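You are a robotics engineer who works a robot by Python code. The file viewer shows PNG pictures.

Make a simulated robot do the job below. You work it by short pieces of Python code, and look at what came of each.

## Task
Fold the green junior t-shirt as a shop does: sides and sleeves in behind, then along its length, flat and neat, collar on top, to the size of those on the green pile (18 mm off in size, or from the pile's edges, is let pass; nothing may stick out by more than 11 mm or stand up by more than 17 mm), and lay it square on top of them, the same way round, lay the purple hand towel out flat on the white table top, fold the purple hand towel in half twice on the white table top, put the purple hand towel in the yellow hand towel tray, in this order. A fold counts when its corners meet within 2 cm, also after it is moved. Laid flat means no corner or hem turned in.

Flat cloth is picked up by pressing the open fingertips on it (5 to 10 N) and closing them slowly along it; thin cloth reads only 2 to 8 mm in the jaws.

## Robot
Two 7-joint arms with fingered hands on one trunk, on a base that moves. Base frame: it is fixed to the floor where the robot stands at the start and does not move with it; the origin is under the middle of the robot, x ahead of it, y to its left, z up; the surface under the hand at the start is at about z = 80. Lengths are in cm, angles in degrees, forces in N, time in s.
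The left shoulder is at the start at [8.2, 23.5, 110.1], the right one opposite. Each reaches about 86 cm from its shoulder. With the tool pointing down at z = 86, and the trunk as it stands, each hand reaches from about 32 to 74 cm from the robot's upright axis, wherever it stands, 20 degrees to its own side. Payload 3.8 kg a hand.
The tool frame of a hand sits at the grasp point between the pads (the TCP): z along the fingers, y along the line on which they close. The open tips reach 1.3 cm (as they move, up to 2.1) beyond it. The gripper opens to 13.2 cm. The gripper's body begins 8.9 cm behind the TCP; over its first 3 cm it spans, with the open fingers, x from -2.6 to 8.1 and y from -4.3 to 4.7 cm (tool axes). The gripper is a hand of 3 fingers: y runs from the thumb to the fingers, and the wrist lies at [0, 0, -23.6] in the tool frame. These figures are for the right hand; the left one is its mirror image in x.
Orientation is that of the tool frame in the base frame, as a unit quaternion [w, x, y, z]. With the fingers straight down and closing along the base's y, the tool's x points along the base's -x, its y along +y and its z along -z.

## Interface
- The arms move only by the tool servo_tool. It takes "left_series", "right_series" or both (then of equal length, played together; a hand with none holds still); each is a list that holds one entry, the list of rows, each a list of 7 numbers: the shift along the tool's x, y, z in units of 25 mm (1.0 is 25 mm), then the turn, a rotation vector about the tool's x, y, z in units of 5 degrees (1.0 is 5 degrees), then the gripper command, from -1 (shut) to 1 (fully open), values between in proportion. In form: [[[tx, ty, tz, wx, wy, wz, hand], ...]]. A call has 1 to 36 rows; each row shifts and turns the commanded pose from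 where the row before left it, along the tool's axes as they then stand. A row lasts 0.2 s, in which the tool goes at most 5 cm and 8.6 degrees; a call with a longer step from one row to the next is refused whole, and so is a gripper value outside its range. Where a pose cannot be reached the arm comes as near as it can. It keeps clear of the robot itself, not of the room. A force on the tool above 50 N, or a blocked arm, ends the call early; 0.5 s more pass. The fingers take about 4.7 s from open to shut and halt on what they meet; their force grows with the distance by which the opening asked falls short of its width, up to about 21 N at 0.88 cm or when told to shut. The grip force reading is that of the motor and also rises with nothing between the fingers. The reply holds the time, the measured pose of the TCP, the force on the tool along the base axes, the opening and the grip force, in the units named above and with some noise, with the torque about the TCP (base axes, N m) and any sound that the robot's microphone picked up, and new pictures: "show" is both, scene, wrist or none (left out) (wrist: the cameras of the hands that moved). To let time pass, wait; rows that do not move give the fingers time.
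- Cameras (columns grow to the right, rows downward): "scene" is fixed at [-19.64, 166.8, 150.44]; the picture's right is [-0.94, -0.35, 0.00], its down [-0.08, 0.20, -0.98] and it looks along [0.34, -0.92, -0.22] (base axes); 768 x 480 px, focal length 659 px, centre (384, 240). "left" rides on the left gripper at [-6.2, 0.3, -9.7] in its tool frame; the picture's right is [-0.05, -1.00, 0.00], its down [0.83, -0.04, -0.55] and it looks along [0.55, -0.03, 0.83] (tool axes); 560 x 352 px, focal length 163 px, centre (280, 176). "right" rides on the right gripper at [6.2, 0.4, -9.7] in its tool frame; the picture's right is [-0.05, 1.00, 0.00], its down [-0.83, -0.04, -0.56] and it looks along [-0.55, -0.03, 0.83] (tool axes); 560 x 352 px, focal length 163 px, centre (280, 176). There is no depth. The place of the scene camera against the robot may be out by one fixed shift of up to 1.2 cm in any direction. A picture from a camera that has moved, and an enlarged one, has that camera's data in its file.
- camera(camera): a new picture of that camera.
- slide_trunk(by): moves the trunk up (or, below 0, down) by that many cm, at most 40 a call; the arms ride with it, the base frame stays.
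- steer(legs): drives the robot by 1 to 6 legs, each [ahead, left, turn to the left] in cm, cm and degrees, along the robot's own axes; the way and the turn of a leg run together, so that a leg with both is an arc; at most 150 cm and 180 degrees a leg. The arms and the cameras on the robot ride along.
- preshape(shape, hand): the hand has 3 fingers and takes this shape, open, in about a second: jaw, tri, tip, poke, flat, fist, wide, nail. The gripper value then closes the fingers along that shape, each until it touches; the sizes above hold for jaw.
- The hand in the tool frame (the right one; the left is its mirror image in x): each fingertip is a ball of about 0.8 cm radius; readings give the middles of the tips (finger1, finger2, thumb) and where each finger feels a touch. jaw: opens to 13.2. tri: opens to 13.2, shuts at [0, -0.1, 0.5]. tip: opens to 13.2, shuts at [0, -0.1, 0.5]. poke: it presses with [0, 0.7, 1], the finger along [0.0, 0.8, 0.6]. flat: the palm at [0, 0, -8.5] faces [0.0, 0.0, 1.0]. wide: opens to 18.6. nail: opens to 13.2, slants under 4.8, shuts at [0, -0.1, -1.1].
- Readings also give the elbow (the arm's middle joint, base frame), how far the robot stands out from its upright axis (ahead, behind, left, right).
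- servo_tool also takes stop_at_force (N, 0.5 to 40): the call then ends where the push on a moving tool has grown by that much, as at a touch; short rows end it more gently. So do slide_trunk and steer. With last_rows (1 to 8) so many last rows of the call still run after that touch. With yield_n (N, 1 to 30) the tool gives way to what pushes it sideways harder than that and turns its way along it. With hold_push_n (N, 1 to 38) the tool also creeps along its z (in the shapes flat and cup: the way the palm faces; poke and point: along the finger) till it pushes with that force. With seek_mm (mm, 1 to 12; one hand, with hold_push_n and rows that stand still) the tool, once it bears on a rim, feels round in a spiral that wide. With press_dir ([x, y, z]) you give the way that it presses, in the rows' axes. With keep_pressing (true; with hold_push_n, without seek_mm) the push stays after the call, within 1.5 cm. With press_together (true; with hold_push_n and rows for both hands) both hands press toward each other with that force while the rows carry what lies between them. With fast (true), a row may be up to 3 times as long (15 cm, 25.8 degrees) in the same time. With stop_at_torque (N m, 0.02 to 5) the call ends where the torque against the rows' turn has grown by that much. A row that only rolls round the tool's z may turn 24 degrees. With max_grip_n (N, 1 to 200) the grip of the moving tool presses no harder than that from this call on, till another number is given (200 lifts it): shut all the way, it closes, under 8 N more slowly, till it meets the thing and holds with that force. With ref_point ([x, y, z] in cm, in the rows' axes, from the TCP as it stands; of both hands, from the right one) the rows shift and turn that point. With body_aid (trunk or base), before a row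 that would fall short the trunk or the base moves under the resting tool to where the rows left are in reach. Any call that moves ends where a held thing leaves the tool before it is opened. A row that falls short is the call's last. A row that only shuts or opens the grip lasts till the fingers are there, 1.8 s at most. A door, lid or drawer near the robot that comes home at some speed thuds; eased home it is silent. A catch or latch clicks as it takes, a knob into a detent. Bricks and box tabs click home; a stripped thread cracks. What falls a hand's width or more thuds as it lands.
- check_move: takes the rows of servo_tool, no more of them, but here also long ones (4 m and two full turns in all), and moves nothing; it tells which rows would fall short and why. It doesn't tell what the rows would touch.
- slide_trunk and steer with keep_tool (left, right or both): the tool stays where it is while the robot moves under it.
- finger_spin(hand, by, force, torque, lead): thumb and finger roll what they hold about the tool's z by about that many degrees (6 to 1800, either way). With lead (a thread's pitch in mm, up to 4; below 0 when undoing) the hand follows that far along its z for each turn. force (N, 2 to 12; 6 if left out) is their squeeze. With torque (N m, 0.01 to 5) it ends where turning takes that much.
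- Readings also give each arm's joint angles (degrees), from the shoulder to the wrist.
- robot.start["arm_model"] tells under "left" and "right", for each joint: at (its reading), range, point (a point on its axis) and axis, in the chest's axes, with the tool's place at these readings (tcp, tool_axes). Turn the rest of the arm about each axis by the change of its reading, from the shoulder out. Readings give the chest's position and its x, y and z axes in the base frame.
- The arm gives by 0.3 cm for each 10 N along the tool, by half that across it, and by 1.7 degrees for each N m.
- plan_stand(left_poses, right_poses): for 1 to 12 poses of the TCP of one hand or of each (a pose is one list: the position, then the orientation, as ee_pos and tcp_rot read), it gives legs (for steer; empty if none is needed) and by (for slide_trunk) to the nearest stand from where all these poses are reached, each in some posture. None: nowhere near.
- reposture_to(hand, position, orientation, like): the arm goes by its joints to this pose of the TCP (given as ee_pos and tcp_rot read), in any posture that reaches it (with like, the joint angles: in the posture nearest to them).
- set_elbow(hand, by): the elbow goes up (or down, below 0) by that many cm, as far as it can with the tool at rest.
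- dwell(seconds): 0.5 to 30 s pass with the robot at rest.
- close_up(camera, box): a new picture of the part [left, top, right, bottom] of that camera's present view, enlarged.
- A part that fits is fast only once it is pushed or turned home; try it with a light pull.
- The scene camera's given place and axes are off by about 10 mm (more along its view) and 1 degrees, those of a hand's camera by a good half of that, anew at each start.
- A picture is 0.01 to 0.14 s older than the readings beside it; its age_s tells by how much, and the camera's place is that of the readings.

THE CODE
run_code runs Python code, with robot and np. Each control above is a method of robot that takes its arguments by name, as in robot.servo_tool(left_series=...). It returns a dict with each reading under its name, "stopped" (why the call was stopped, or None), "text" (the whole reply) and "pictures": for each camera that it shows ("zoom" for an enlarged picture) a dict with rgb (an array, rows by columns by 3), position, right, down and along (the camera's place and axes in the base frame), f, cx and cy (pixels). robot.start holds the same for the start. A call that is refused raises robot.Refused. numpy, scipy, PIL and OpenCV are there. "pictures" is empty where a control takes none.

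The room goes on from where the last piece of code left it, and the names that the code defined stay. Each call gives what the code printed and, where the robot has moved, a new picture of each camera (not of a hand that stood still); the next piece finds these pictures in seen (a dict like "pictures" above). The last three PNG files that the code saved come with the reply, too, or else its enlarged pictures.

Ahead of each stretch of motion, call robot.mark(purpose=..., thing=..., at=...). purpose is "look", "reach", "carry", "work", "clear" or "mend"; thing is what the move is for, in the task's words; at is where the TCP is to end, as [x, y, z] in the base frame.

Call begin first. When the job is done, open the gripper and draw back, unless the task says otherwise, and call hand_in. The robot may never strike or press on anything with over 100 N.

Request:
begin()

```text
The code runs in /workdir/runs/start0.
time_s: 0.0
left_ee_pos: [45.38, 18.69, 98.52]
left_tcp_rot: [-0.001, -0.002, 1.0, 0.003]
left_contact_force: [0.0, 0.0, 0.0]
left_ft_torque: [0.0, 0.0, 0.0]
left_width: 13.18
left_gripper_force: 0.0
left_shape: jaw
left_fingertips: [[-1.19, 7.34, 0.44], [1.11, 7.42, 0.49], [0.04, -7.44, 0.38]]
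left_joint angles: [105.9, 69.9, -55.6, 112.4, -77.0, 103.7, -20.5]
left_elbow: [32.5, 44.39, 114.7]
right_ee_pos: [54.45, -27.35, 98.67]
right_tcp_rot: [-0.001, 0.002, 1.0, -0.001]
right_contact_force: [0.0, 0.0, 0.0]
right_ft_torque: [0.0, 0.0, 0.0]
right_width: 13.18
right_gripper_force: 0.0
right_shape: jaw
right_fingertips: [[1.29, 7.45, 0.51], [-1.23, 7.33, 0.54], [-0.03, -7.44, 0.34]]
right_joint angles: [107.1, 72.5, -61.3, 90.1, -81.7, 102.9, 134.2]
right_elbow: [31.61, -45.31, 115.29]
trunk travel left (down, up): [-39.4, 8.7]
robot x, y, heading: [0.05, 0.12, -0.0]
stands out: [60.0, 28.0, 51.0, 52.0]
chest position: [3.56, 0.0, 109.41]
chest axes: [[0.9095, 0.0, -0.4157], [0.0, 1.0, 0.0], [0.4157, 0.0, 0.9095]]
at 0 s; pictures: scene, right, left
```

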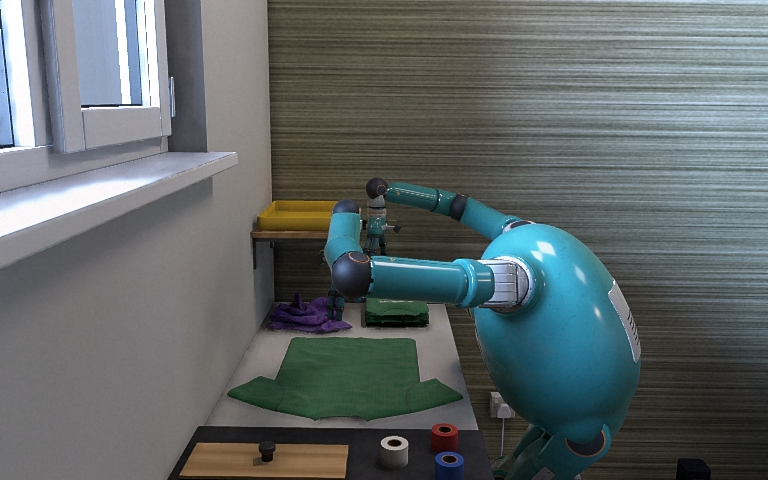

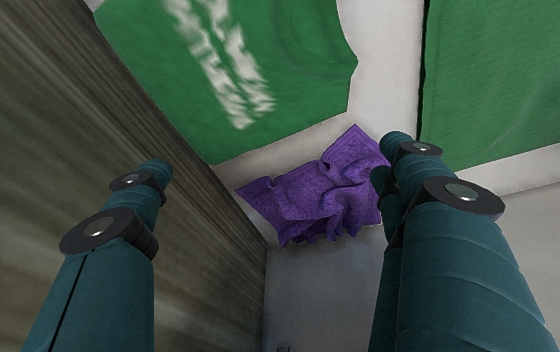

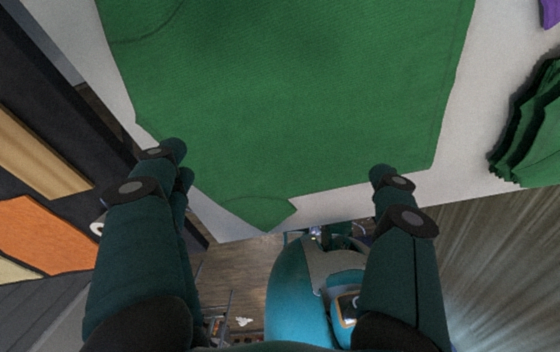

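```python
import os, json
from PIL import Image
print(robot.start.keys())
for k,v in robot.start['pictures'].items():
    print(k, {a:(b if a!='rgb' else b.shape) for a,b in v.items()})
print(robot.start['arm_model'])
print(os.getcwd(), os.listdir('.'))
z1=robot.close_up(camera='scene', box=[200,270,500,460])
z2=robot.close_up(camera='scene', box=[340,280,460,355])
z3=robot.close_up(camera='scene', box=[240,180,400,280])
```

```text
dict_keys(['stopped', 'text', 'time_s', 'left_ee_pos', 'left_tcp_rot', 'left_contact_force', 'left_ft_torque', 'left_width', 'left_gripper_force', 'left_shape', 'left_fingertips', 'left_joint angles', 'left_elbow', 'right_ee_pos', 'right_tcp_rot', 'right_contact_force', 'right_ft_torque', 'right_width', 'right_gripper_force', 'right_shape', 'right_fingertips', 'right_joint angles', 'right_elbow', 'trunk travel left (down, up)', 'robot x, y, heading', 'stands out', 'chest position', 'chest axes', 'pictures', 'arm_model'])
scene {'position': array([-19.64, 166.8 , 150.44]), 'right': array([-0.9374, -0.3483,  0.    ]), 'down': array([-0.0751,  0.202 , -0.9765]), 'along': array([ 0.3401, -0.9154, -0.2155]), 'f': 659.4, 'cx': 384.0, 'cy': 240.0, 'age_s': 0.07, 'rgb': (480, 768, 3)}
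right {'position': array([ 48.22, -26.96, 108.44]), 'right': array([ 5.510e-02,  9.985e-01, -1.000e-04]), 'down': array([ 0.8309, -0.0458,  0.5544]), 'along': array([ 0.5537, -0.0307, -0.8322]), 'f': 162.8, 'cx': 280.0, 'cy': 176.0, 'age_s': 0.017, 'rgb': (352, 560, 3)}
left {'position': array([ 51.54,  18.94, 108.28]), 'right': array([ 0.0582, -0.9983, -0.009 ]), 'down': array([-0.8296, -0.0534,  0.5558]), 'along': array([-0.5553, -0.0249, -0.8313]), 'f': 162.8, 'cx': 280.0, 'cy': 176.0, 'age_s': 0.022, 'rgb': (352, 560, 3)}
{'left': {'at': [105.91, 69.92, -55.61, 112.39, -77.02, 103.67, -20.53], 'range': [[-66.0, 170.0], [-23.0, 147.0], [-147.0, 147.0], [2.0, 144.0], [-164.0, 164.0], [-115.0, 115.0], [-172.0, 172.0]], 'point': [[2.0, 17.39, 0.0], [3.96, 23.52, 2.48], [9.6, 30.4, 6.29], [24.15, 44.41, 16.78], [28.37, 36.91, 21.83], [32.8, 18.49, 28.95], [35.08, 18.53, 23.95]], 'axis': [[0.0, -0.9553, -0.2955], [-0.274, -0.2842, 0.9188], [-0.5824, -0.7112, -0.3937], [0.6584, -0.1286, -0.7416], [-0.219, 0.91, -0.3522], [0.8496, 0.3553, 0.3898], [-0.4145, -0.0073, 0.91]], 'slides': [False, False, False, False, False, False, False], 'tcp': [42.59, 18.66, 7.44], 'tool_axes': [[-0.91, -0.005, -0.4145], [-0.0076, 1.0, 0.0045], [0.4145, 0.0073, -0.91]]}, 'right': {'at': [107.1, 72.53, -61.25, 90.14, -81.72, 102.92, 134.17], 'range': [[-66.0, 170.0], [-23.0, 147.0], [-147.0, 147.0], [2.0, 144.0], [-164.0, 164.0], [-115.0, 115.0], [-172.0, 172.0]], 'point': [[2.0, -17.39, 0.0], [3.95, -23.51, 2.52], [9.21, -30.63, 6.42], [23.09, -45.26, 16.97], [29.91, -40.99, 22.87], [40.97, -27.3, 32.85], [43.25, -27.31, 27.85]], 'axis': [[0.0, -0.9553, 0.2955], [0.294, -0.2825, -0.9131], [0.5435, -0.7364, 0.4028], [-0.6359, -0.048, 0.7702], [0.5466, 0.6766, 0.4935], [-0.6307, 0.7202, -0.2889],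 [0.4147, -0.0019, -0.91]], 'slides': [False, False, False, False, False, False, False], 'tcp': [50.77, -27.34, 11.35], 'tool_axes': [[-0.9099, 0.0042, -0.4147], [0.0046, 1.0, 0.0], [0.4147, -0.0019, -0.91]]}}
/workdir/runs/start0 ['now.json', '.link', '.new', '.mark', '.shown', 'printed.txt', 'pics']
at 0 s; pictures: 002_zoom.png, 003_zoom.png, 004_zoom.png
```

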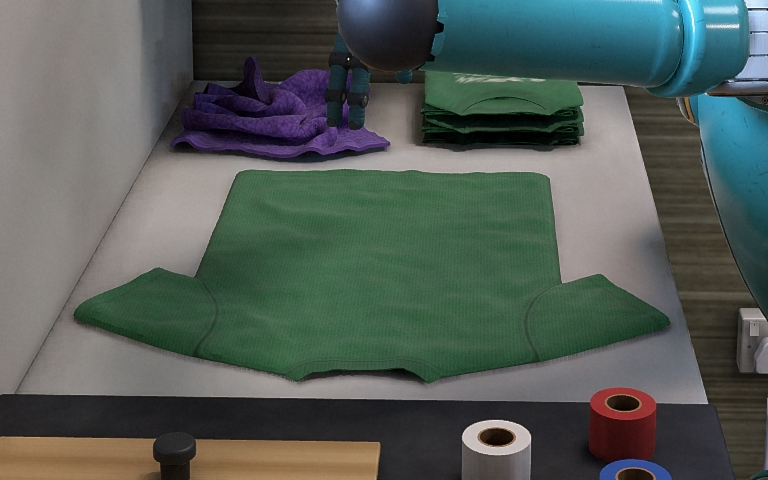

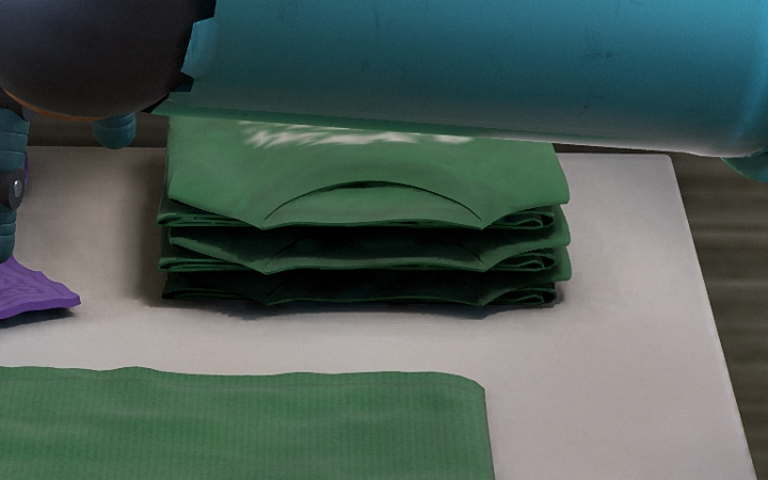

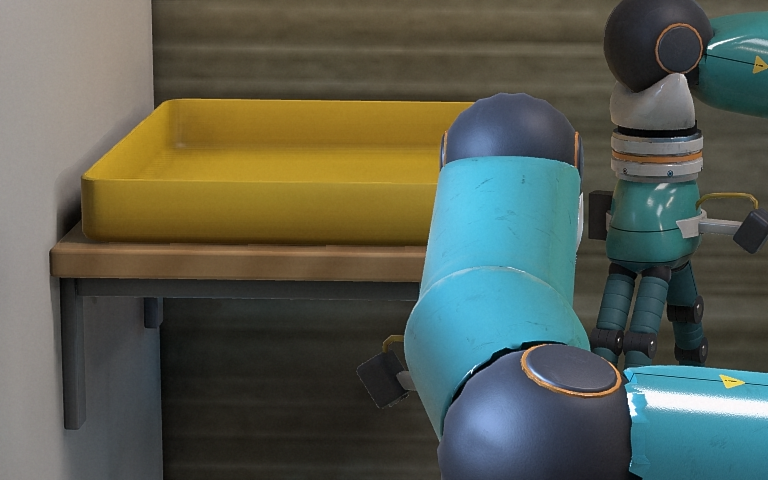

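```python
import cv2
from scipy.spatial.transform import Rotation as Rot
def ray(p,u,v):
    return np.array(p['along'])+np.array(p['right'])*(u-p['cx'])/p['f']+np.array(p['down'])*(v-p['cy'])/p['f']
def onz(p,u,v,z=80):
    d=ray(p,u,v); o=np.array(p['position']); return o+d*(z-o[2])/d[2]
def proj(p,P):
    d=np.array(P,float)-np.array(p['position'])
    a=d@np.array(p['along'])
    return np.stack([p['cx']+p['f']*(d@np.array(p['right']))/a, p['cy']+p['f']*(d@np.array(p['down']))/a],-1),a
def ortho(p,z=80,xr=(20,105),yr=(-70,70),s=8,grid=10,name=None):
    # picture: up = +x, left = +y
    H=int((xr[1]-xr[0])*s);W=int((yr[1]-yr[0])*s)
    X=xr[1]-(np.arange(H)+.5)/s; Y=yr[1]-(np.arange(W)+.5)/s
    P=np.stack(np.broadcast_arrays(X[:,None],Y[None,:],np.full((1,1),float(z))),-1)
    uv,a=proj(p,P)
    uv[a<=0]=-10
    im=cv2.remap(np.ascontiguousarray(p['rgb']),(uv[...,0]-.5).astype(np.float32),(uv[...,1]-.5).astype(np.float32),cv2.INTER_CUBIC)
    if grid:
        ov=im.copy()
        for x in range(int(np.ceil(xr[0]/grid))*grid,int(xr[1])+1,grid):
            r=int((xr[1]-x)*s); cv2.line(ov,(0,r),(W,r),(255,255,0),1); cv2.putText(im,str(x),(2,r-2),0,.45,(255,255,0),1);cv2.putText(ov,str(x),(2,r-2),0,.45,(255,255,0),1)
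        for y in range(int(np.ceil(yr[0]/grid))*grid,int(yr[1])+1,grid):
            c=int((yr[1]-y)*s); cv2.line(ov,(c,0),(c,H),(255,255,0),1); cv2.putText(im,str(y),(c+2,12),0,.45,(255,255,0),1);cv2.putText(ov,str(y),(c+2,12),0,.45,(255,255,0),1)
        im=cv2.addWeighted(im,.65,ov,.35,0)
    if name: Image.fromarray(im).save(name)
    return im
S0=robot.start['pictures']
print({k:v for k,v in z1['pictures']['zoom'].items() if k!='rgb'})
ortho(z1['pictures']['zoom'],name='o1.png')
ortho(S0['left'],name='o2.png')
ortho(S0['right'],name='o3.png')
```

```text
{'position': array([-19.64, 166.8 , 150.44]), 'right': array([-0.9374, -0.3483,  0.    ]), 'down': array([-0.0751,  0.202 , -0.9765]), 'along': array([ 0.3401, -0.9154, -0.2155]), 'f': 1665.8, 'cx': 469.9, 'cy': -75.8, 'age_s': 0.07}
at 0 s; pictures: o1.png, o2.png, o3.png
```

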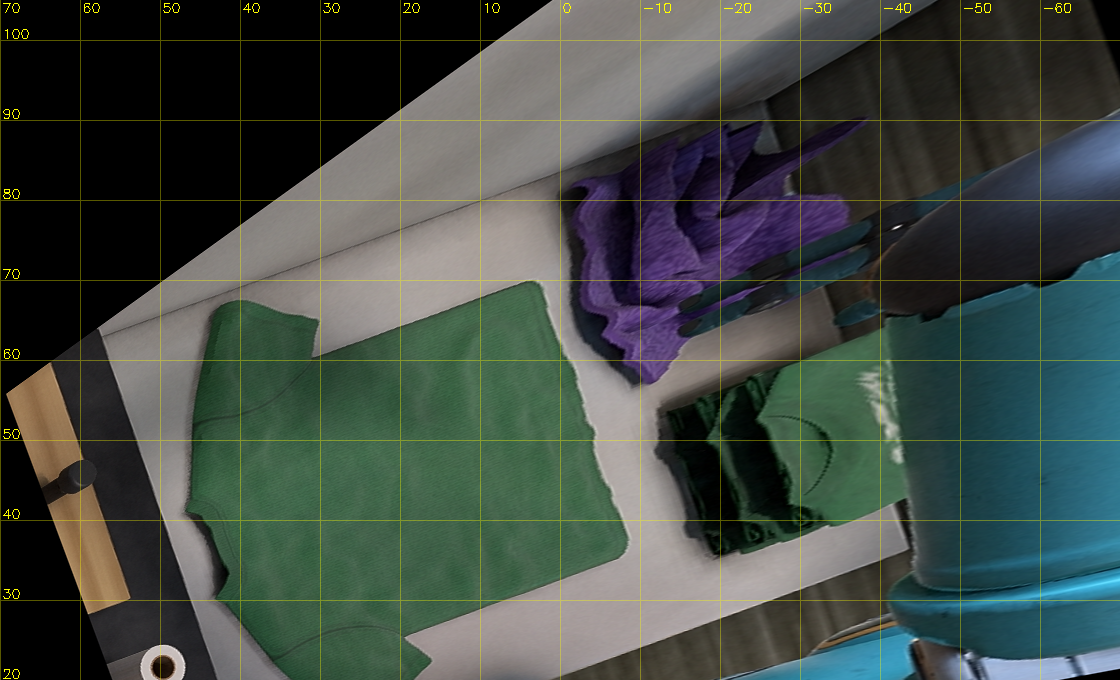

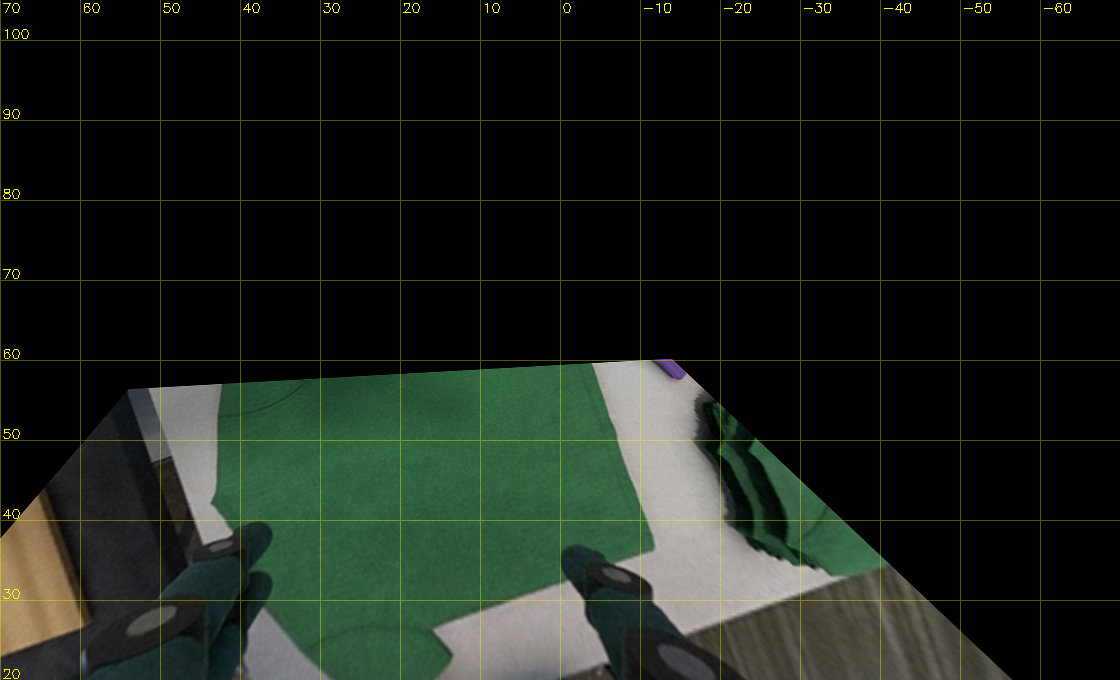

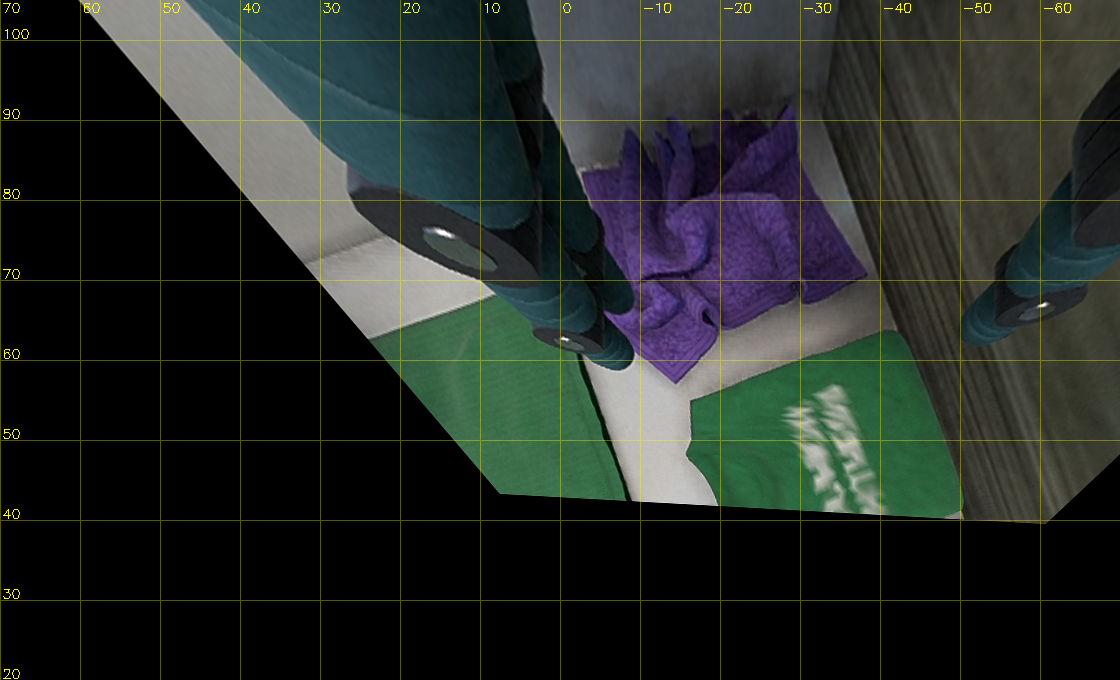

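```python
def cu(cam,box,name=None):
    r=robot.close_up(camera=cam,box=[int(b) for b in box]); p=r['pictures']['zoom']
    if name: Image.fromarray(p['rgb']).save(name)
    return p
a1=cu('scene',[280,370,408,450],'a1.png')
a2=cu('scene',[360,355,488,435],'a2.png')
a3=cu('left',[460,40,560,200],'a3.png')
```

```text
at 0 s; pictures: a1.png, a2.png, a3.png
```

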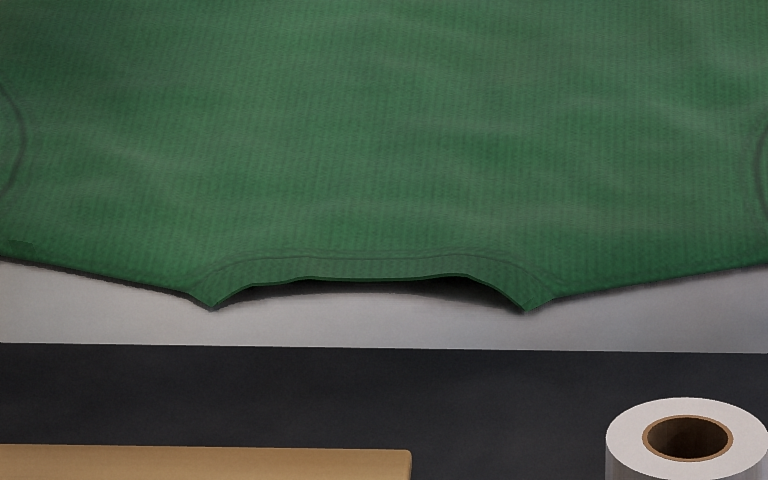

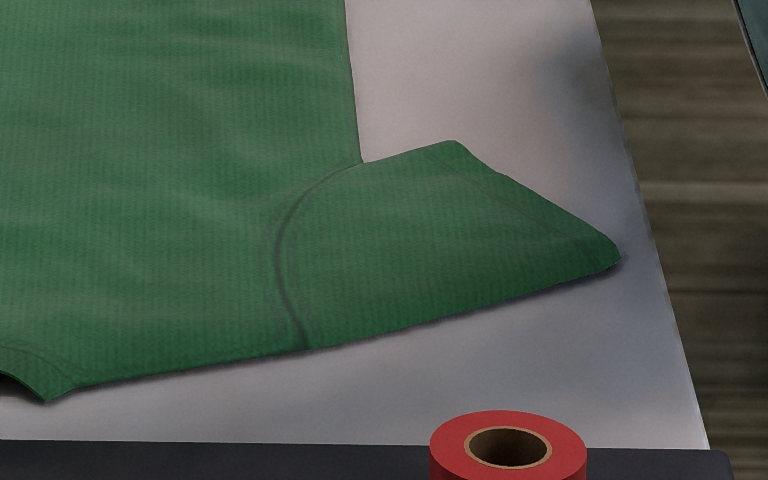

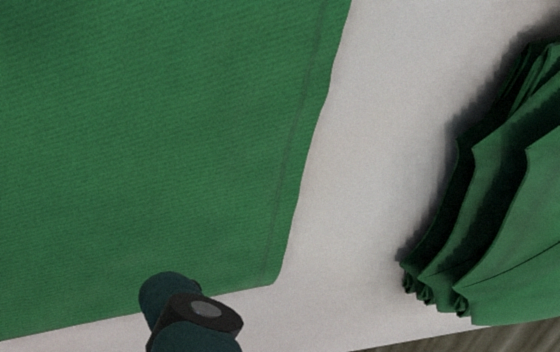

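```python
a4=cu('right',[200,100,420,260],'a4.png')
a5=cu('right',[80,0,380,190],'a5.png')
a6=cu('left',[160,150,440,352],'a6.png')
```

```text
at 0 s; pictures: a4.png, a5.png, a6.png
```

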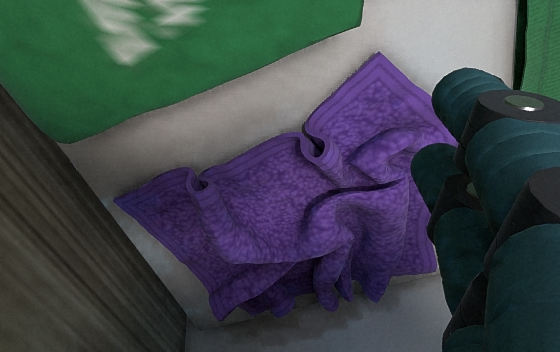

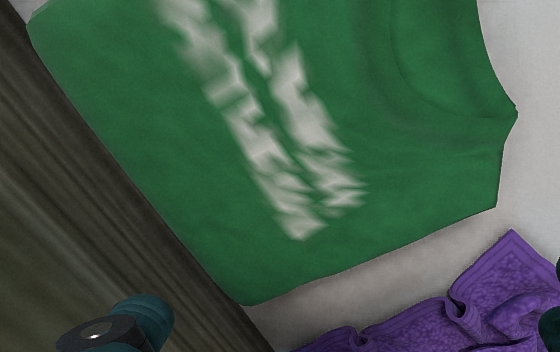

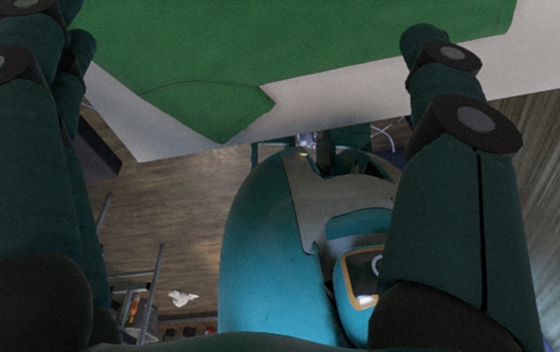

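```python
Z1=z1['pictures']['zoom'];Z2=z2['pictures']['zoom'];Z3=z3['pictures']['zoom']
ANG=np.radians(20.0)
def T(P):
    P=np.array(P,float);c,s=np.cos(ANG),np.sin(ANG)
    Q=P.copy();Q[...,0]=c*P[...,0]+s*P[...,1];Q[...,1]=-s*P[...,0]+c*P[...,1];return Q
def B(P):
    P=np.array(P,float);c,s=np.cos(ANG),np.sin(ANG)
    Q=P.copy();Q[...,0]=c*P[...,0]-s*P[...,1];Q[...,1]=s*P[...,0]+c*P[...,1];return Q
np.set_printoptions(precision=2,suppress=True,linewidth=150)
print('scene')
for n,(p,u,v,z) in dict(hemN=(Z1,549,176,80.3),hemF=(Z1,240,171,80.3),armN=(a2,363,162,80.3),slN=(a2,457,141,80.3),tipN=(a2,621,260,80.3),neckN=(a1,527,311,80.3),neckF=(a1,213,307,80.3),armF=(Z1,195,277,80.3),slF=(Z1,158,267,80.3),tipF=(Z1,73,317,80.3),tabFR=(Z1,193,81,80),tabNR=(Z2,669,154,80),tabN2=(Z1,706,403,80),tabF2=(Z1,17,392,80),tow=(Z2,80,300,80.5)).items():
    print(n,T(onz(p,u,v,z)))
print('left')
for n,(p,u,v,z) in dict(hemN=(a3,278,282,80.3),armN=(a6,258,85,80.3),slN=(a6,275,104,80.3),tipN=(a6,223,144,80.3),neckF=(S0['left'],135,121,80.3),tabNL=(a6,138,162,80),tabN=(a6,560,78,80),tabL=(S0['left'],55,0,80)).items():
    print(n,T(onz(p,u,v,z)))
print('right')
for n,(p,u,v,z) in dict(tow=(a4,379,52,80.5),tow2=(a4,114,200,80.5),tabFR=(a4,187,322,80),tabR=(a4,60,146,80),hem=(S0['right'],425,0,80.3),hem2=(S0['right'],420,130,80.3)).items():
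    print(n,T(onz(p,u,v,z)))
```

```text
scene
hemN [ 30.63 -18.94  80.3 ]
hemF [ 66.69 -20.31  80.3 ]
armN [30.49 10.18 80.3 ]
slN [26.43  8.07 80.3 ]
tipN [20.76 19.18 80.3 ]
neckN [43.02 30.79 80.3 ]
neckF [54.54 30.57 80.3 ]
armF [67.03  9.04 80.3 ]
slF [71.17  6.67 80.3 ]
tipF [77.05 18.05 80.3 ]
tabFR [ 78.14 -55.39  80.  ]
tabNR [ 19.2  -53.55  80.  ]
tabN2 [19.34 33.49 80.  ]
tabF2 [78.57 31.97 80.  ]
tow [ 49.58 -29.16  80.5 ]
left
hemN [ 30.38 -23.67  80.3 ]
armN [30.6   5.95 80.3 ]
slN [26.6   4.61 80.3 ]
tipN [20.41 14.33 80.3 ]
neckF [54.76 26.21 80.3 ]
tabNL [19.5  29.64 80.  ]
tabN [ 20.68 -31.5   80.  ]
tabL [69.42 24.83 80.  ]
right
tow [ 48.39 -33.24  80.5 ]
tow2 [ 52.9  -59.88  80.5 ]
tabFR [ 75.01 -62.42  80.  ]
tabR [ 45.8  -61.37  80.  ]
hem [ 36.74 -23.07  80.3 ]
hem2 [ 54.07 -22.91  80.3 ]
at 0 s; pictures: none, as the robot has not moved
```

```python
def crop(p,box,s,name,gam=1.0,grid=0):
    rgb=p['rgb'] if isinstance(p,dict) else p
    im=rgb[box[1]:box[3],box[0]:box[2]]
    im=cv2.resize(im,None,fx=s,fy=s,interpolation=cv2.INTER_CUBIC)
    im=(255*(im/255.)**gam).astype(np.uint8)
    if grid:
        for x in range(-(-box[0]//grid)*grid,box[2],grid):
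            c=int((x-box[0])*s);cv2.line(im,(c,0),(c,8),(255,255,0),1);cv2.putText(im,str(x),(c+2,20),0,.4,(255,255,0),1)
        for y in range(-(-box[1]//grid)*grid,box[3],grid):
            r=int((y-box[1])*s);cv2.line(im,(0,r),(8,r),(255,255,0),1);cv2.putText(im,str(y),(10,r+4),0,.4,(255,255,0),1)
    Image.fromarray(im).save(name)
crop(Z2,[140,100,600,340],2.6,'b1.png',0.55,20)
a7=cu('left',[470,50,560,200])
crop(a7,[330,0,560,352],3,'b2.png',0.55,20)
a8=cu('scene',[240,195,368,275])
crop(a8,[0,0,768,480],1.3,'b3.png',0.7,50)
```

```text
at 0 s; pictures: b1.png, b2.png, b3.png
```

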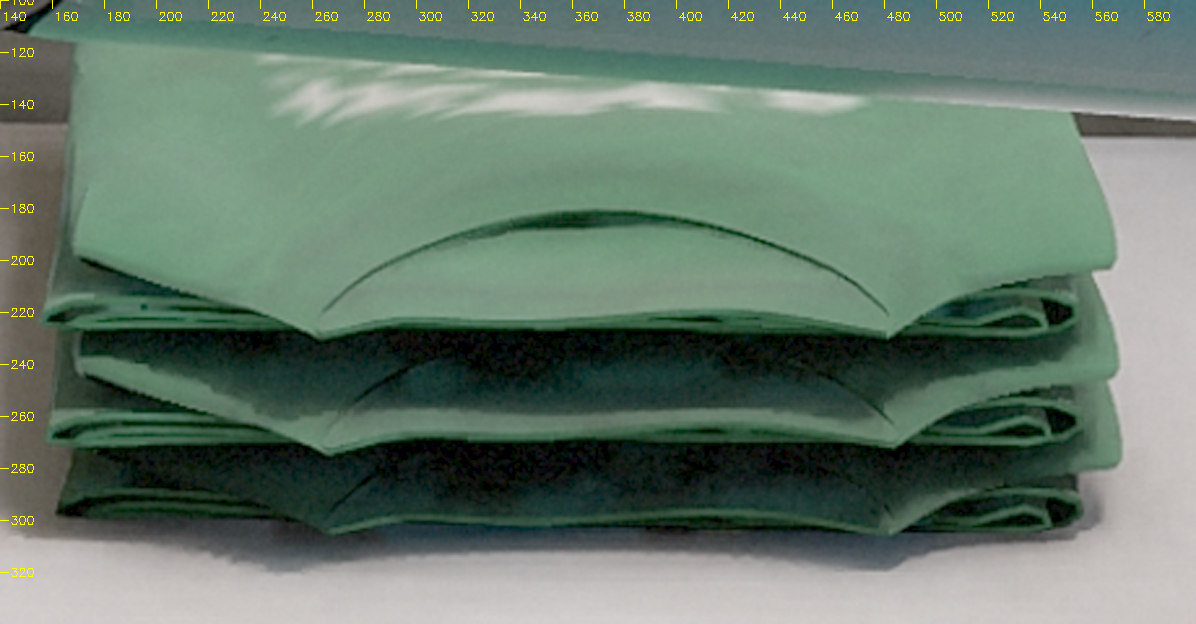

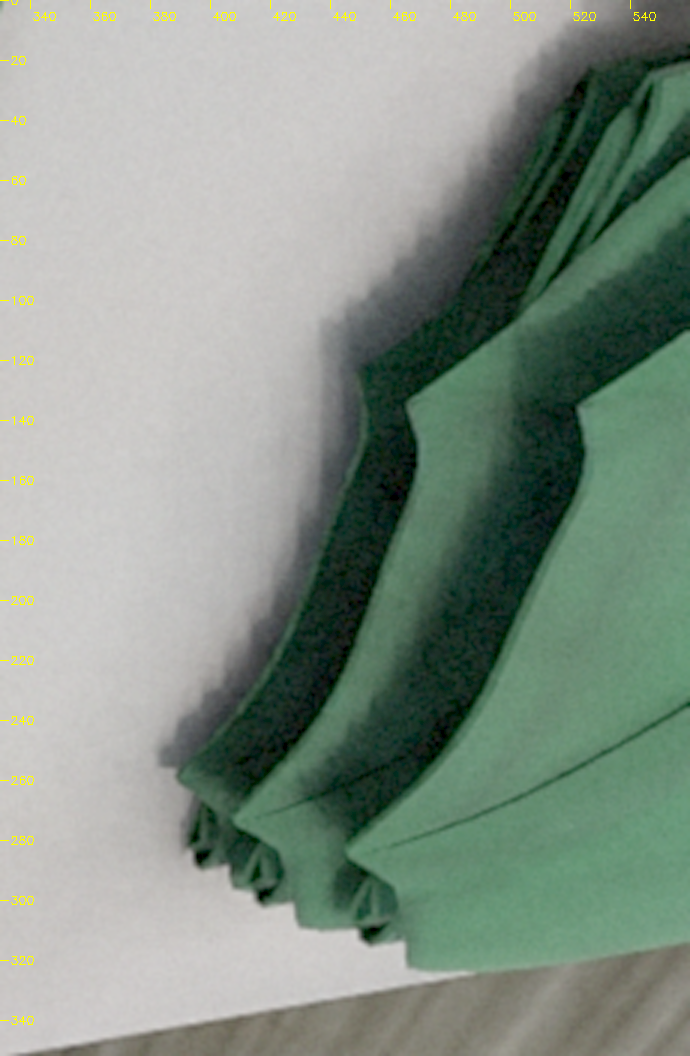

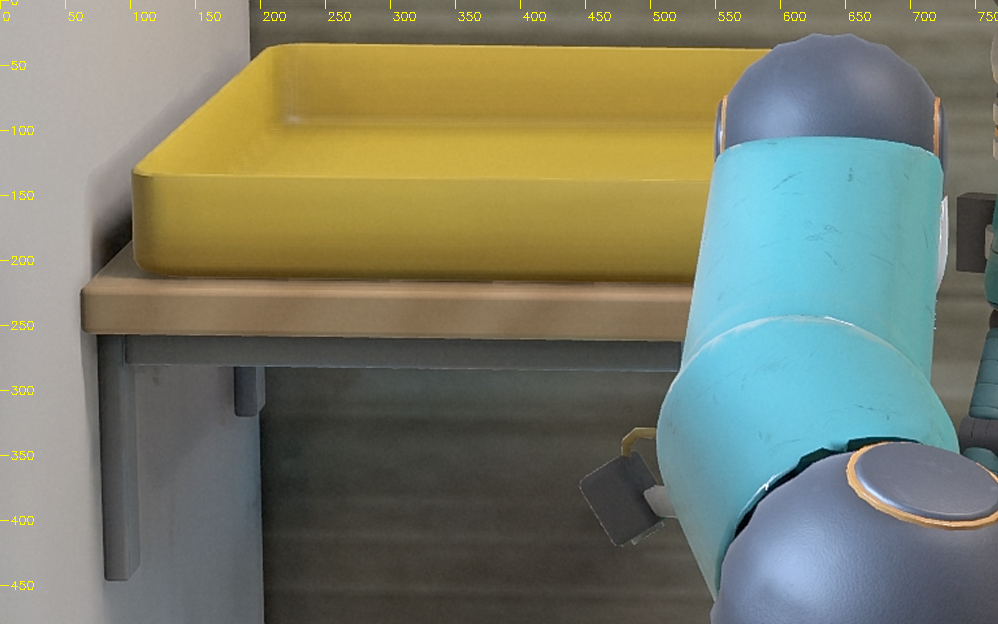

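```python
from scipy.optimize import least_squares
def corr(p,c):
    # c: rotvec (deg, camera axes) + shift (cm, camera axes)
    R=np.stack([p['right'],p['down'],p['along']],1)
    R2=R@Rot.from_rotvec(np.radians(c[:3])).as_matrix()
    q=dict(p);q['right'],q['down'],q['along']=R2[:,0],R2[:,1],R2[:,2];q['position']=np.array(p['position'])+R@np.array(c[3:6]);return q
OBS={ # name: (zoff or None, [(cam,pic,u,v)])
'hemN':(.3,[('scene',Z1,549,176),('left',a3,278,282)]),
'armN':(.3,[('scene',a2,363,162),('left',a6,258,85)]),
'slN':(.3,[('scene',a2,457,141),('left',a6,275,104)]),
'tipN':(.3,[('scene',a2,621,260),('left',a6,223,144)]),
'neckF':(.3,[('scene',a1,213,307),('left',S0['left'],135,121)]),
'tow':(.5,[('scene',Z2,80,300),('right',a4,379,52)]),
'pNF':(None,[('scene',Z2,262,229),('left',a7,523,135),('right',a5,517,112)]),
'pNN':(None,[('scene',Z2,482,228),('left',a7,445,284)]),
'pSN':(None,[('scene',Z2,569,202),('left',a7,466,321)]),
'pSF':(None,[('scene',Z2,169,198),('right',a5,497,207)]),
'p2NF':(None,[('scene',Z2,266,274),('left',a7,466,134)]),
'p2NN':(None,[('scene',Z2,484,271),('left',a7,408,272)]),
'p3NF':(None,[('scene',Z2,267,304),('left',a7,450,123)]),
'p3NN':(None,[('scene',Z2,483,305),('left',a7,389,258)]),
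}
CI={'scene':0,'left':1,'right':2}
def bundle(OBS,zt0=80,zs=0.3,verbose=True):
    names=list(OBS)
    x0=np.concatenate([np.zeros(18),[zt0]]+[onz(OBS[n][1][-1][1],*OBS[n][1][-1][2:4],82) for n in names])
    def res(x):
        C=x[:18].reshape(3,6);zt=x[18];P=x[19:].reshape(-1,3);r=[]
        r+=list(C[0]/np.array([.7,.7,.7,.8,.8,1.2]))+list(C[1]/np.array([.45]*3+[.35]*3))+list(C[2]/np.array([.45]*3+[.35]*3))+[(zt-zt0)/zs]
        for n,Pn in zip(names,P):
            zo,ob=OBS[n]
            if zo is not None:r.append((Pn[2]-zt-zo)/.15)
            for cam,p,u,v in ob:
                uv,a=proj(corr(p,C[CI[cam]]),Pn)
                r+=list((uv-[u,v])*a/p['f']/(.1 if cam=='scene' else .2))
        return np.array(r)
    s=least_squares(res,x0,loss='soft_l1')
    C=s.x[:18].reshape(3,6)
    if verbose:
        print('cost',s.cost,'zt',s.x[18]);print(C)
        for n,Pn in zip(names,s.x[19:].reshape(-1,3)):print(n,T(Pn))
    return {k:C[i] for k,i in CI.items()}
CC=bundle(OBS)
def C_(p,cam):return corr(p,CC[cam])
def tz(p,cam,u,v,z=80.3):return T(onz(C_(p,cam),u,v,z))
print('scene')
for n,(p,u,v,z) in dict(hemN=(Z1,549,176,80.3),hemF=(Z1,240,171,80.3),neckN=(a1,527,311,80.3),armF=(Z1,195,277,80.3),slF=(Z1,158,267,80.3),tipF=(Z1,73,317,80.3),tabFR=(Z1,193,81,80),tabNR=(Z2,669,154,80),tabN2=(Z1,706,403,80),tabF2=(Z1,17,392,80)).items():
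    print(n,tz(p,'scene',u,v,z))
for zz in (84,85,86): print('pile fold corners',zz,tz(a5,'right',245,304,zz),tz(a5,'right',30,30,zz))
def onu(p,cam,u,v,uu):
    q=C_(p,cam);o=T(q['position']);d=T(ray(q,u,v));return o+d*(uu-o[0])/d[0]
print('shelf',onu(a8,'scene',63,222,78.5),onu(a8,'scene',63,256,78.5),onu(a8,'scene',78,445,78.5),onu(a8,'scene',182,318,78.5),onu(a8,'scene',200,400,78.5))
```

```text
cost 9.703583434668424 zt 79.85210623887505
[[ 0.12  0.35 -0.25 -0.24 -1.02  0.44]
 [-0.21  0.02 -0.17 -0.05  0.6   0.02]
 [-0.13 -0.09  0.09  0.02  0.14  0.21]]
hemN [ 29.36 -23.92  80.08]
armN [29.4   6.26 80.14]
slN [25.31  4.7  80.3 ]
tipN [19.38 14.95 80.04]
neckF [54.03 27.11 80.08]
tow [ 48.64 -33.44  80.48]
pNF [ 39.66 -32.97  84.37]
pNN [ 28.99 -33.21  84.46]
pSN [ 24.6  -36.06  84.8 ]
pSF [ 44.37 -35.53  85.11]
p2NF [ 39.52 -32.25  82.35]
p2NN [ 28.88 -32.88  82.37]
p3NF [ 39.48 -33.35  80.4 ]
p3NN [ 28.88 -33.35  80.44]
scene
hemN [ 29.38 -23.25  80.3 ]
hemF [ 66.05 -24.29  80.3 ]
neckN [42.26 27.74 80.3 ]
armF [66.52  5.69 80.3 ]
slF [70.71  3.3  80.3 ]
tipF [76.7  14.95 80.3 ]
tabFR [ 77.51 -60.04  80.  ]
tabNR [ 17.51 -58.91  80.  ]
tabN2 [18.15 30.37 80.  ]
tabF2 [78.29 29.14 80.  ]
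pile fold corners 84 [ 44.34 -58.24  84.  ] [ 24.14 -58.55  84.  ]
pile fold corners 85 [ 44.01 -57.57  85.  ] [ 24.64 -57.86  85.  ]
pile fold corners 86 [ 43.68 -56.9   86.  ] [ 25.14 -57.18  86.  ]
shelf [ 78.5  -28.63 111.73] [ 78.5  -28.32 110.07] [ 78.5  -30.2   99.92] [ 78.5  -60.96  99.39] [ 78.5  -66.14  93.17]
at 0 s; pictures: none, as the robot has not moved
```

```python
ST=dict(robot.start)
def upd(r):
    for k,v in r.items():
        if k not in('pictures',): ST[k]=v
    return r
def q2R(q): return Rot.from_quat([q[1],q[2],q[3],q[0]]).as_matrix()
def R2q(R): x,y,z,w=Rot.from_matrix(R).as_quat(); return [float(w),float(x),float(y),float(z)]
def Rz(a): return Rot.from_euler('z',a,degrees=True).as_matrix()
RT=Rz(np.degrees(ANG))
R0=np.diag([-1.,1,-1])
def ori(yaw,tilt=0,tdir=0):
    # table frame; yaw=0: tool y along +v.  tilt: fingers lean toward table direction tdir (deg)
    ax=np.array([np.sin(np.radians(tdir)),-np.cos(np.radians(tdir)),0])
    return Rot.from_rotvec(ax*np.radians(tilt)).as_matrix()@Rz(yaw)@R0
def pose(h): return T(ST[h+'_ee_pos']),RT.T@q2R(ST[h+'_tcp_rot'])
def P7(p,R): return [float(x) for x in B(p)]+R2q(RT@R)
def yawof(R): return np.degrees(np.arctan2(-R[0,1],R[1,1]))
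def tips(h):
    p,R=pose(h); return p+np.array(ST[h+'_fingertips'])@R.T
def show(hs=('left','right')):
    print('t',ST['time_s'],'stopped',ST.get('stopped'),'base',T(list(ST['robot x, y, heading'][:2])+[0])[:2],round(ST['robot x, y, heading'][2]-np.degrees(ANG),1),'chest',T(ST['chest position']))
    for h in hs:
        p,R=pose(h)
        print(h,p,'yaw %.1f'%yawof(R),'z',R[:,2],'w',ST[h+'_width'],'gf',ST[h+'_gripper_force'],'F',T(ST[h+'_contact_force']),'\n   J',ST[h+'_joint angles'],'elb',T(ST[h+'_elbow']),'tips',ST[h+'_fingertips'])
AM=robot.start['arm_model']
def fk(h,q):
    m=AM[h];R=np.eye(3);t=np.zeros(3);pts=[]
    for i in range(7):
        pt=np.array(m['point'][i]);pts.append(R@pt+t)
        Ri=Rot.from_rotvec(np.array(m['axis'][i])/np.linalg.norm(m['axis'][i])*np.radians(q[i]-m['at'][i])).as_matrix()
        t=R@(pt-Ri@pt)+t;R=R@Ri
    return R@np.array(m['tcp'])+t,R@np.array(m['tool_axes']).T,np.array(pts)
Rc0=np.array(robot.start['chest axes']).T;pc0=np.array(robot.start['chest position'])
for h in('left','right'):
    p,R,pts=fk(h,ST[h+'_joint angles']);print(Rc0@p+pc0,R2q(Rc0@R));print(pts@Rc0.T+pc0)
print('floor things',[T(onz(S0['left'],u,v,0)) for u,v in[(243,322),(235,290),(215,300),(245,345)]])
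for yl,yr in[(90,-90),(-90,90)]:
    L=[P7([23,14.5,82],ori(yl)),P7([53,14.5,82],ori(yl))];Rr=[P7([33,-21.5,82],ori(yr)),P7([43,-21.5,82],ori(yr))]
    r=robot.plan_stand(left_poses=L,right_poses=Rr);print(r['text'])
    L=[P7([73,14.5,82],ori(yl)),P7([43,14.5,82],ori(yl))];Rr=[P7([63,-21.5,82],ori(yr)),P7([53,-21.5,82],ori(yr))]
    r=robot.plan_stand(left_poses=L,right_poses=Rr);print(r['text'])
```

```text
[45.37 18.65 98.47] [-0.0009586884847796366, -0.002496262499774357, 0.999989295558247, 0.003776024211015562]
[[  5.38  17.39 108.58]
 [  8.19  23.52 110.02]
 [ 14.91  30.4  111.14]
 [ 32.51  44.4  114.63]
 [ 38.44  36.9  117.46]
 [ 45.42  18.48 122.1 ]
 [ 45.41  18.52 116.6 ]]
[ 54.46 -27.33  98.6 ] [-0.0009525797170174533, 0.0024673798947699773, 0.9999961151847788, -0.0008799111819111041]
[[  5.38 -17.39 108.58]
 [  8.2  -23.51 110.06]
 [ 14.61 -30.63 111.42]
 [ 31.63 -45.25 115.24]
 [ 40.29 -40.98 117.76]
 [ 54.5  -27.29 122.22]
 [ 54.49 -27.3  116.73]]
floor things [array([-331.54,  194.5 ,   -0.  ]), array([-193.8 ,  146.69,    0.  ]), array([-219.16,  194.82,    0.  ]), array([-501.47,  263.98,    0.  ])]
legs: [[-7.5, 0.0, 0.0], [0.0, 0.0, 15.0]]
by: -10.0
legs: [[15.0, -7.5, 0.0], [0.0, 0.0, 15.0]]
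by: 0.0
legs: [[-7.5, 0.0, 0.0], [0.0, 0.0, 15.0]]
by: -10.0
legs: [[15.0, -7.5, 0.0], [0.0, 0.0, 15.0]]
by: 0.0
at 0 s; pictures: scene
```

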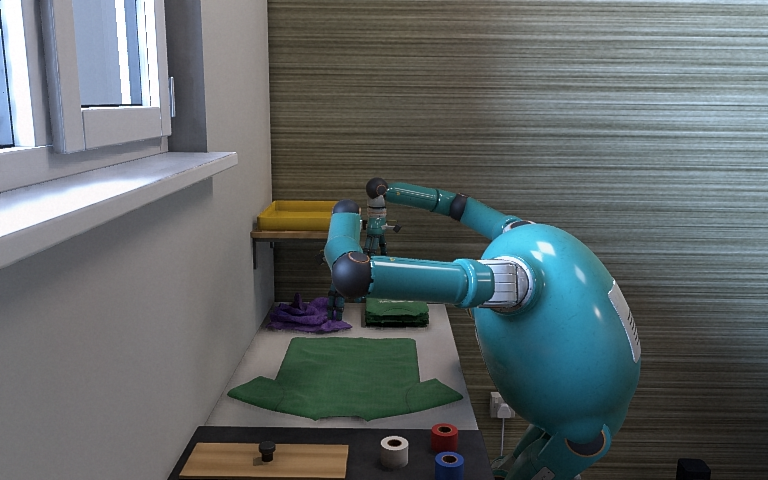

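```python
from scipy.interpolate import CubicSpline, PchipInterpolator
from scipy.spatial.transform import Slerp, RotationSpline
GW={'left':13.2,'right':13.2}
def g_(w): return float(np.clip(w/6.6-1,-1,1))
def torows(p0,Ra,seq):
    rows=[];p,R=np.array(p0,float),Ra
    for (p1,R1,w) in seq:
        rows.append([float(x) for x in R.T@(np.array(p1)-p)/2.5]+[float(x) for x in np.degrees(Rot.from_matrix(R.T@R1).as_rotvec())/5]+[g_(w)])
        p,R=np.array(p1,float),R1
    return rows
def ease(N,a=.25):
    t=(np.arange(N)+.5)/N;v=np.minimum(1,np.minimum(t,1-t)/a) if a>0 else np.ones(N);return np.cumsum(v)/v.sum()
def curve(wps,N,a=.25,knots=None):
    # wps: [(p,R,w)], first is the start
    P=np.array([w[0] for w in wps],float);Rs=Rot.from_matrix([w[1] for w in wps]);W=[w[2] for w in wps]
    if knots is None:
        d=[max(np.linalg.norm(P[i+1]-P[i]),np.degrees((Rs[i].inv()*Rs[i+1]).magnitude())*.4,1e-3) for i in range(len(P)-1)]
        knots=np.concatenate([[0],np.cumsum(d)])
    k=np.array(knots,float)/knots[-1];s=np.clip(ease(N,a),0,1)
    pp=PchipInterpolator(k,P)(s);rr=Slerp(k,Rs)(s).as_matrix();ww=np.interp(s,k,W)
    return list(zip(pp,rr,ww))
def here(h): p,R=pose(h);return (p,R,GW[h])
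LOG=[]
def run(left=None,right=None,start=None,**kw):
    args={}
    for h,s in(('left',left),('right',right)):
        if s is not None:
            p,R=(start[h][:2] if start else pose(h));args[h+'_series']=[torows(p,R,s)]
    r=upd(robot.servo_tool(**args,**kw))
    for h,s in(('left',left),('right',right)):
        if s is not None:
            GW[h]=s[-1][2];p,R=pose(h)
            print(h,'err',p-s[-1][0],'ang %.1f'%np.degrees(Rot.from_matrix(R.T@s[-1][1]).magnitude()))
    LOG.append(r)
    if r['stopped']:print('STOPPED',r['stopped'])
    return r
def basepose(): b=ST['robot x, y, heading'];return np.array([*T([b[0],b[1],0])[:2],b[2]-np.degrees(ANG)])
def rel(stand,p,R):
    # pose (table frame) at a supposed stand -> the same pose against the robot as it now stands
    b=basepose();Q=Rz(b[2]-stand[2])
    return Q@(np.array(p,float)-[stand[0],stand[1],0])+[b[0],b[1],0],Q@R
def chk(left=None,right=None,stand=None):
    args={}
    for h,s in(('left',left),('right',right)):
        if s is not None:
            if stand is not None: s=[(*rel(stand,x[0],x[1]),x[2]) for x in s]
            args[h+'_series']=[torows(*pose(h),s)]
    r=robot.check_move(**args);print(r['text']);return r
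def legto(stand):
    b=basepose();d=Rz(-b[2])@np.array([stand[0]-b[0],stand[1]-b[1],0]);return [float(d[0]),float(d[1]),float(stand[2]-b[2])]
S1=(3,3,-12)
O90=ori(90)
chk(left=[([66,16,93],O90,4),([73.3,14.5,82],O90,4),([58,14.5,96],O90,4),([42,14.5,83],O90,4)],right=[([52,-14,93],O90,4),([63,-22,82],O90,4),([58,-22,86],O90,4),([53,-22,83],O90,4)],stand=S1)
print(rel(S1,[66,16,93],O90)[0],rel(S1,[52,-14,93],O90)[0],legto(S1))
show()
```

```text
every row is in reach
left fingertips at the last pose, as now bent (base frame): [[28.3, 19.1, 82.5], [28.8, 16.7, 82.5], [43.2, 21.0, 82.6]]
right fingertips at the last pose, as now bent (base frame): [[47.2, -16.6, 82.5], [46.7, -14.3, 82.5], [61.5, -12.4, 82.6]]
[64.28  4.2  93.  ] [ 46.25 -23.56  93.  ] [1.7430174323807188, 3.725138292334731, 8.0]
t 0.0 stopped None base [0.09 0.1 ] -20.0 chest [  3.35  -1.22 109.41]
left [49.04  2.04 98.52] yaw -19.8 z [ 0.    0.01 -1.  ] w 13.18 gf 0.0 F [0. 0. 0.] 
   J [105.9, 69.9, -55.6, 112.4, -77.0, 103.7, -20.5] elb [ 45.72  30.6  114.7 ] tips [[-1.19, 7.34, 0.44], [1.11, 7.42, 0.49], [0.04, -7.44, 0.38]]
right [ 41.81 -44.32  98.67] yaw -20.2 z [-0. -0. -1.] w 13.18 gf 0.0 F [0. 0. 0.] 
   J [107.1, 72.5, -61.3, 90.1, -81.7, 102.9, 134.2] elb [ 14.21 -53.39 115.29] tips [[1.29, 7.45, 0.51], [-1.23, 7.33, 0.54], [-0.03, -7.44, 0.34]]
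at 0 s; pictures: scene
```

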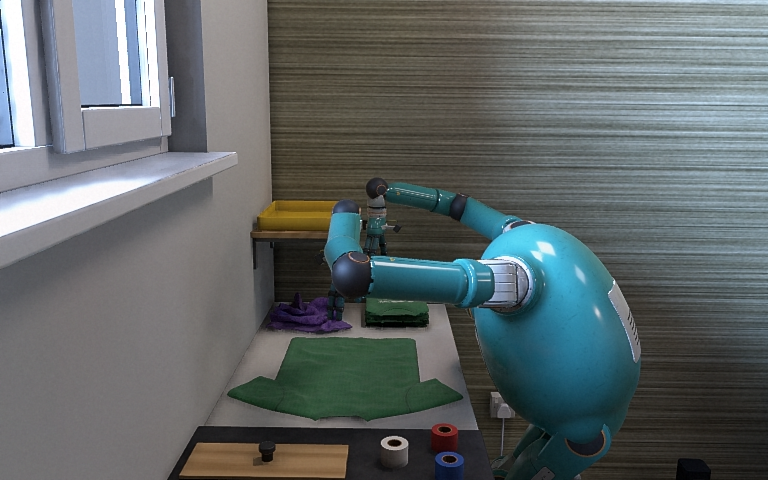

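```python
robot.mark(purpose='reach',thing='green junior t-shirt, far sleeve and far hem corner',at=[float(x) for x in B([73,14.5,81.5])])
pl,Rl=rel(S1,[66,16,94],O90)
run(left=curve([here('left'),(pl,Rl,4.0)],18),right=curve([here('right'),([41.5,-30,96],ori(45),6.5),([44,-21,93],Rl,3.4)],18))
show();TIPZ=[(ST[h+'_width'],ST[h+'_fingertips']) for h in('left','right')]
V1={c:robot.camera(camera=c)['pictures'][c] for c in('left','right','scene')}
r=upd(robot.steer(legs=[legto(S1)]));print(r['text'][:300]);show()
```

```text
left err [-0.02 -0.02  0.03] ang 0.2
right err [ 0.08  0.02 -0.01] ang 0.5
t 4.1 stopped None base [0.09 0.1 ] -20.0 chest [  3.35  -1.22 109.41]
left [64.27  4.18 94.03] yaw 81.9 z [-0.  0. -1.] w 4.0 gf 0.0 F [-0.06  0.13  0.2 ] 
   J [105.5, 64.7, -64.5, 79.6, -86.5, 98.5, 51.2] elb [ 46.8   27.96 113.19] tips [[-1.27, 2.68, 0.54], [1.22, 2.63, 0.43], [0.12, -2.8, 0.32]]
right [ 44.08 -20.98  92.99] yaw 81.8 z [ 0.01 -0.01 -1.  ] w 3.44 gf 0.0 F [-0.1  -0.28 -0.3 ] 
   J [108.3, 45.0, -62.4, 98.7, -87.9, 100.2, 65.8] elb [ 25.82 -43.99 111.21] tips [[1.23, 2.52, 0.58], [-1.22, 2.52, 0.49], [-0.08, -2.5, 0.36]]
time_s: 5.7
left_ee_pos: [56.26, 37.67, 94.06]
left_tcp_rot: [0.001, 0.818, -0.575, -0.001]
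left_contact_force: [0.0, -0.2, 0.2]
left_ft_torque: [0.03, 0.01, 0.0]
left_width: 4.02
left_gripper_force: 0.0
left_shape: jaw
left_fingertips: [[-1.27, 2.68, 0.54], [1.22, 2.63, 0.43], [0.12, -2.8, 0.32]]
l
t 5.7 stopped None base [2.48 3.19] -12.0 chest [  6.16   2.32 109.47]
left [65.75 16.16 94.06] yaw 89.8 z [-0.  0. -1.] w 4.02 gf 0.0 F [-0.07 -0.19  0.2 ] 
   J [105.5, 64.7, -64.5, 79.5, -86.5, 98.5, 51.1] elb [ 45.17  37.3  113.2 ] tips [[-1.27, 2.68, 0.54], [1.22, 2.63, 0.43], [0.12, -2.8, 0.32]]
right [ 49.14 -11.58  93.  ] yaw 90.0 z [ 0.  0. -1.] w 3.42 gf 0.0 F [-0.07 -0.19 -0.2 ] 
   J [108.2, 45.1, -62.3, 98.7, -87.6, 100.3, 65.5] elb [ 34.32 -36.98 111.21] tips [[1.23, 2.52, 0.58], [-1.22, 2.52, 0.49], [0.0, -2.54, 0.37]]
at 6 s; pictures: scene, right, left
```

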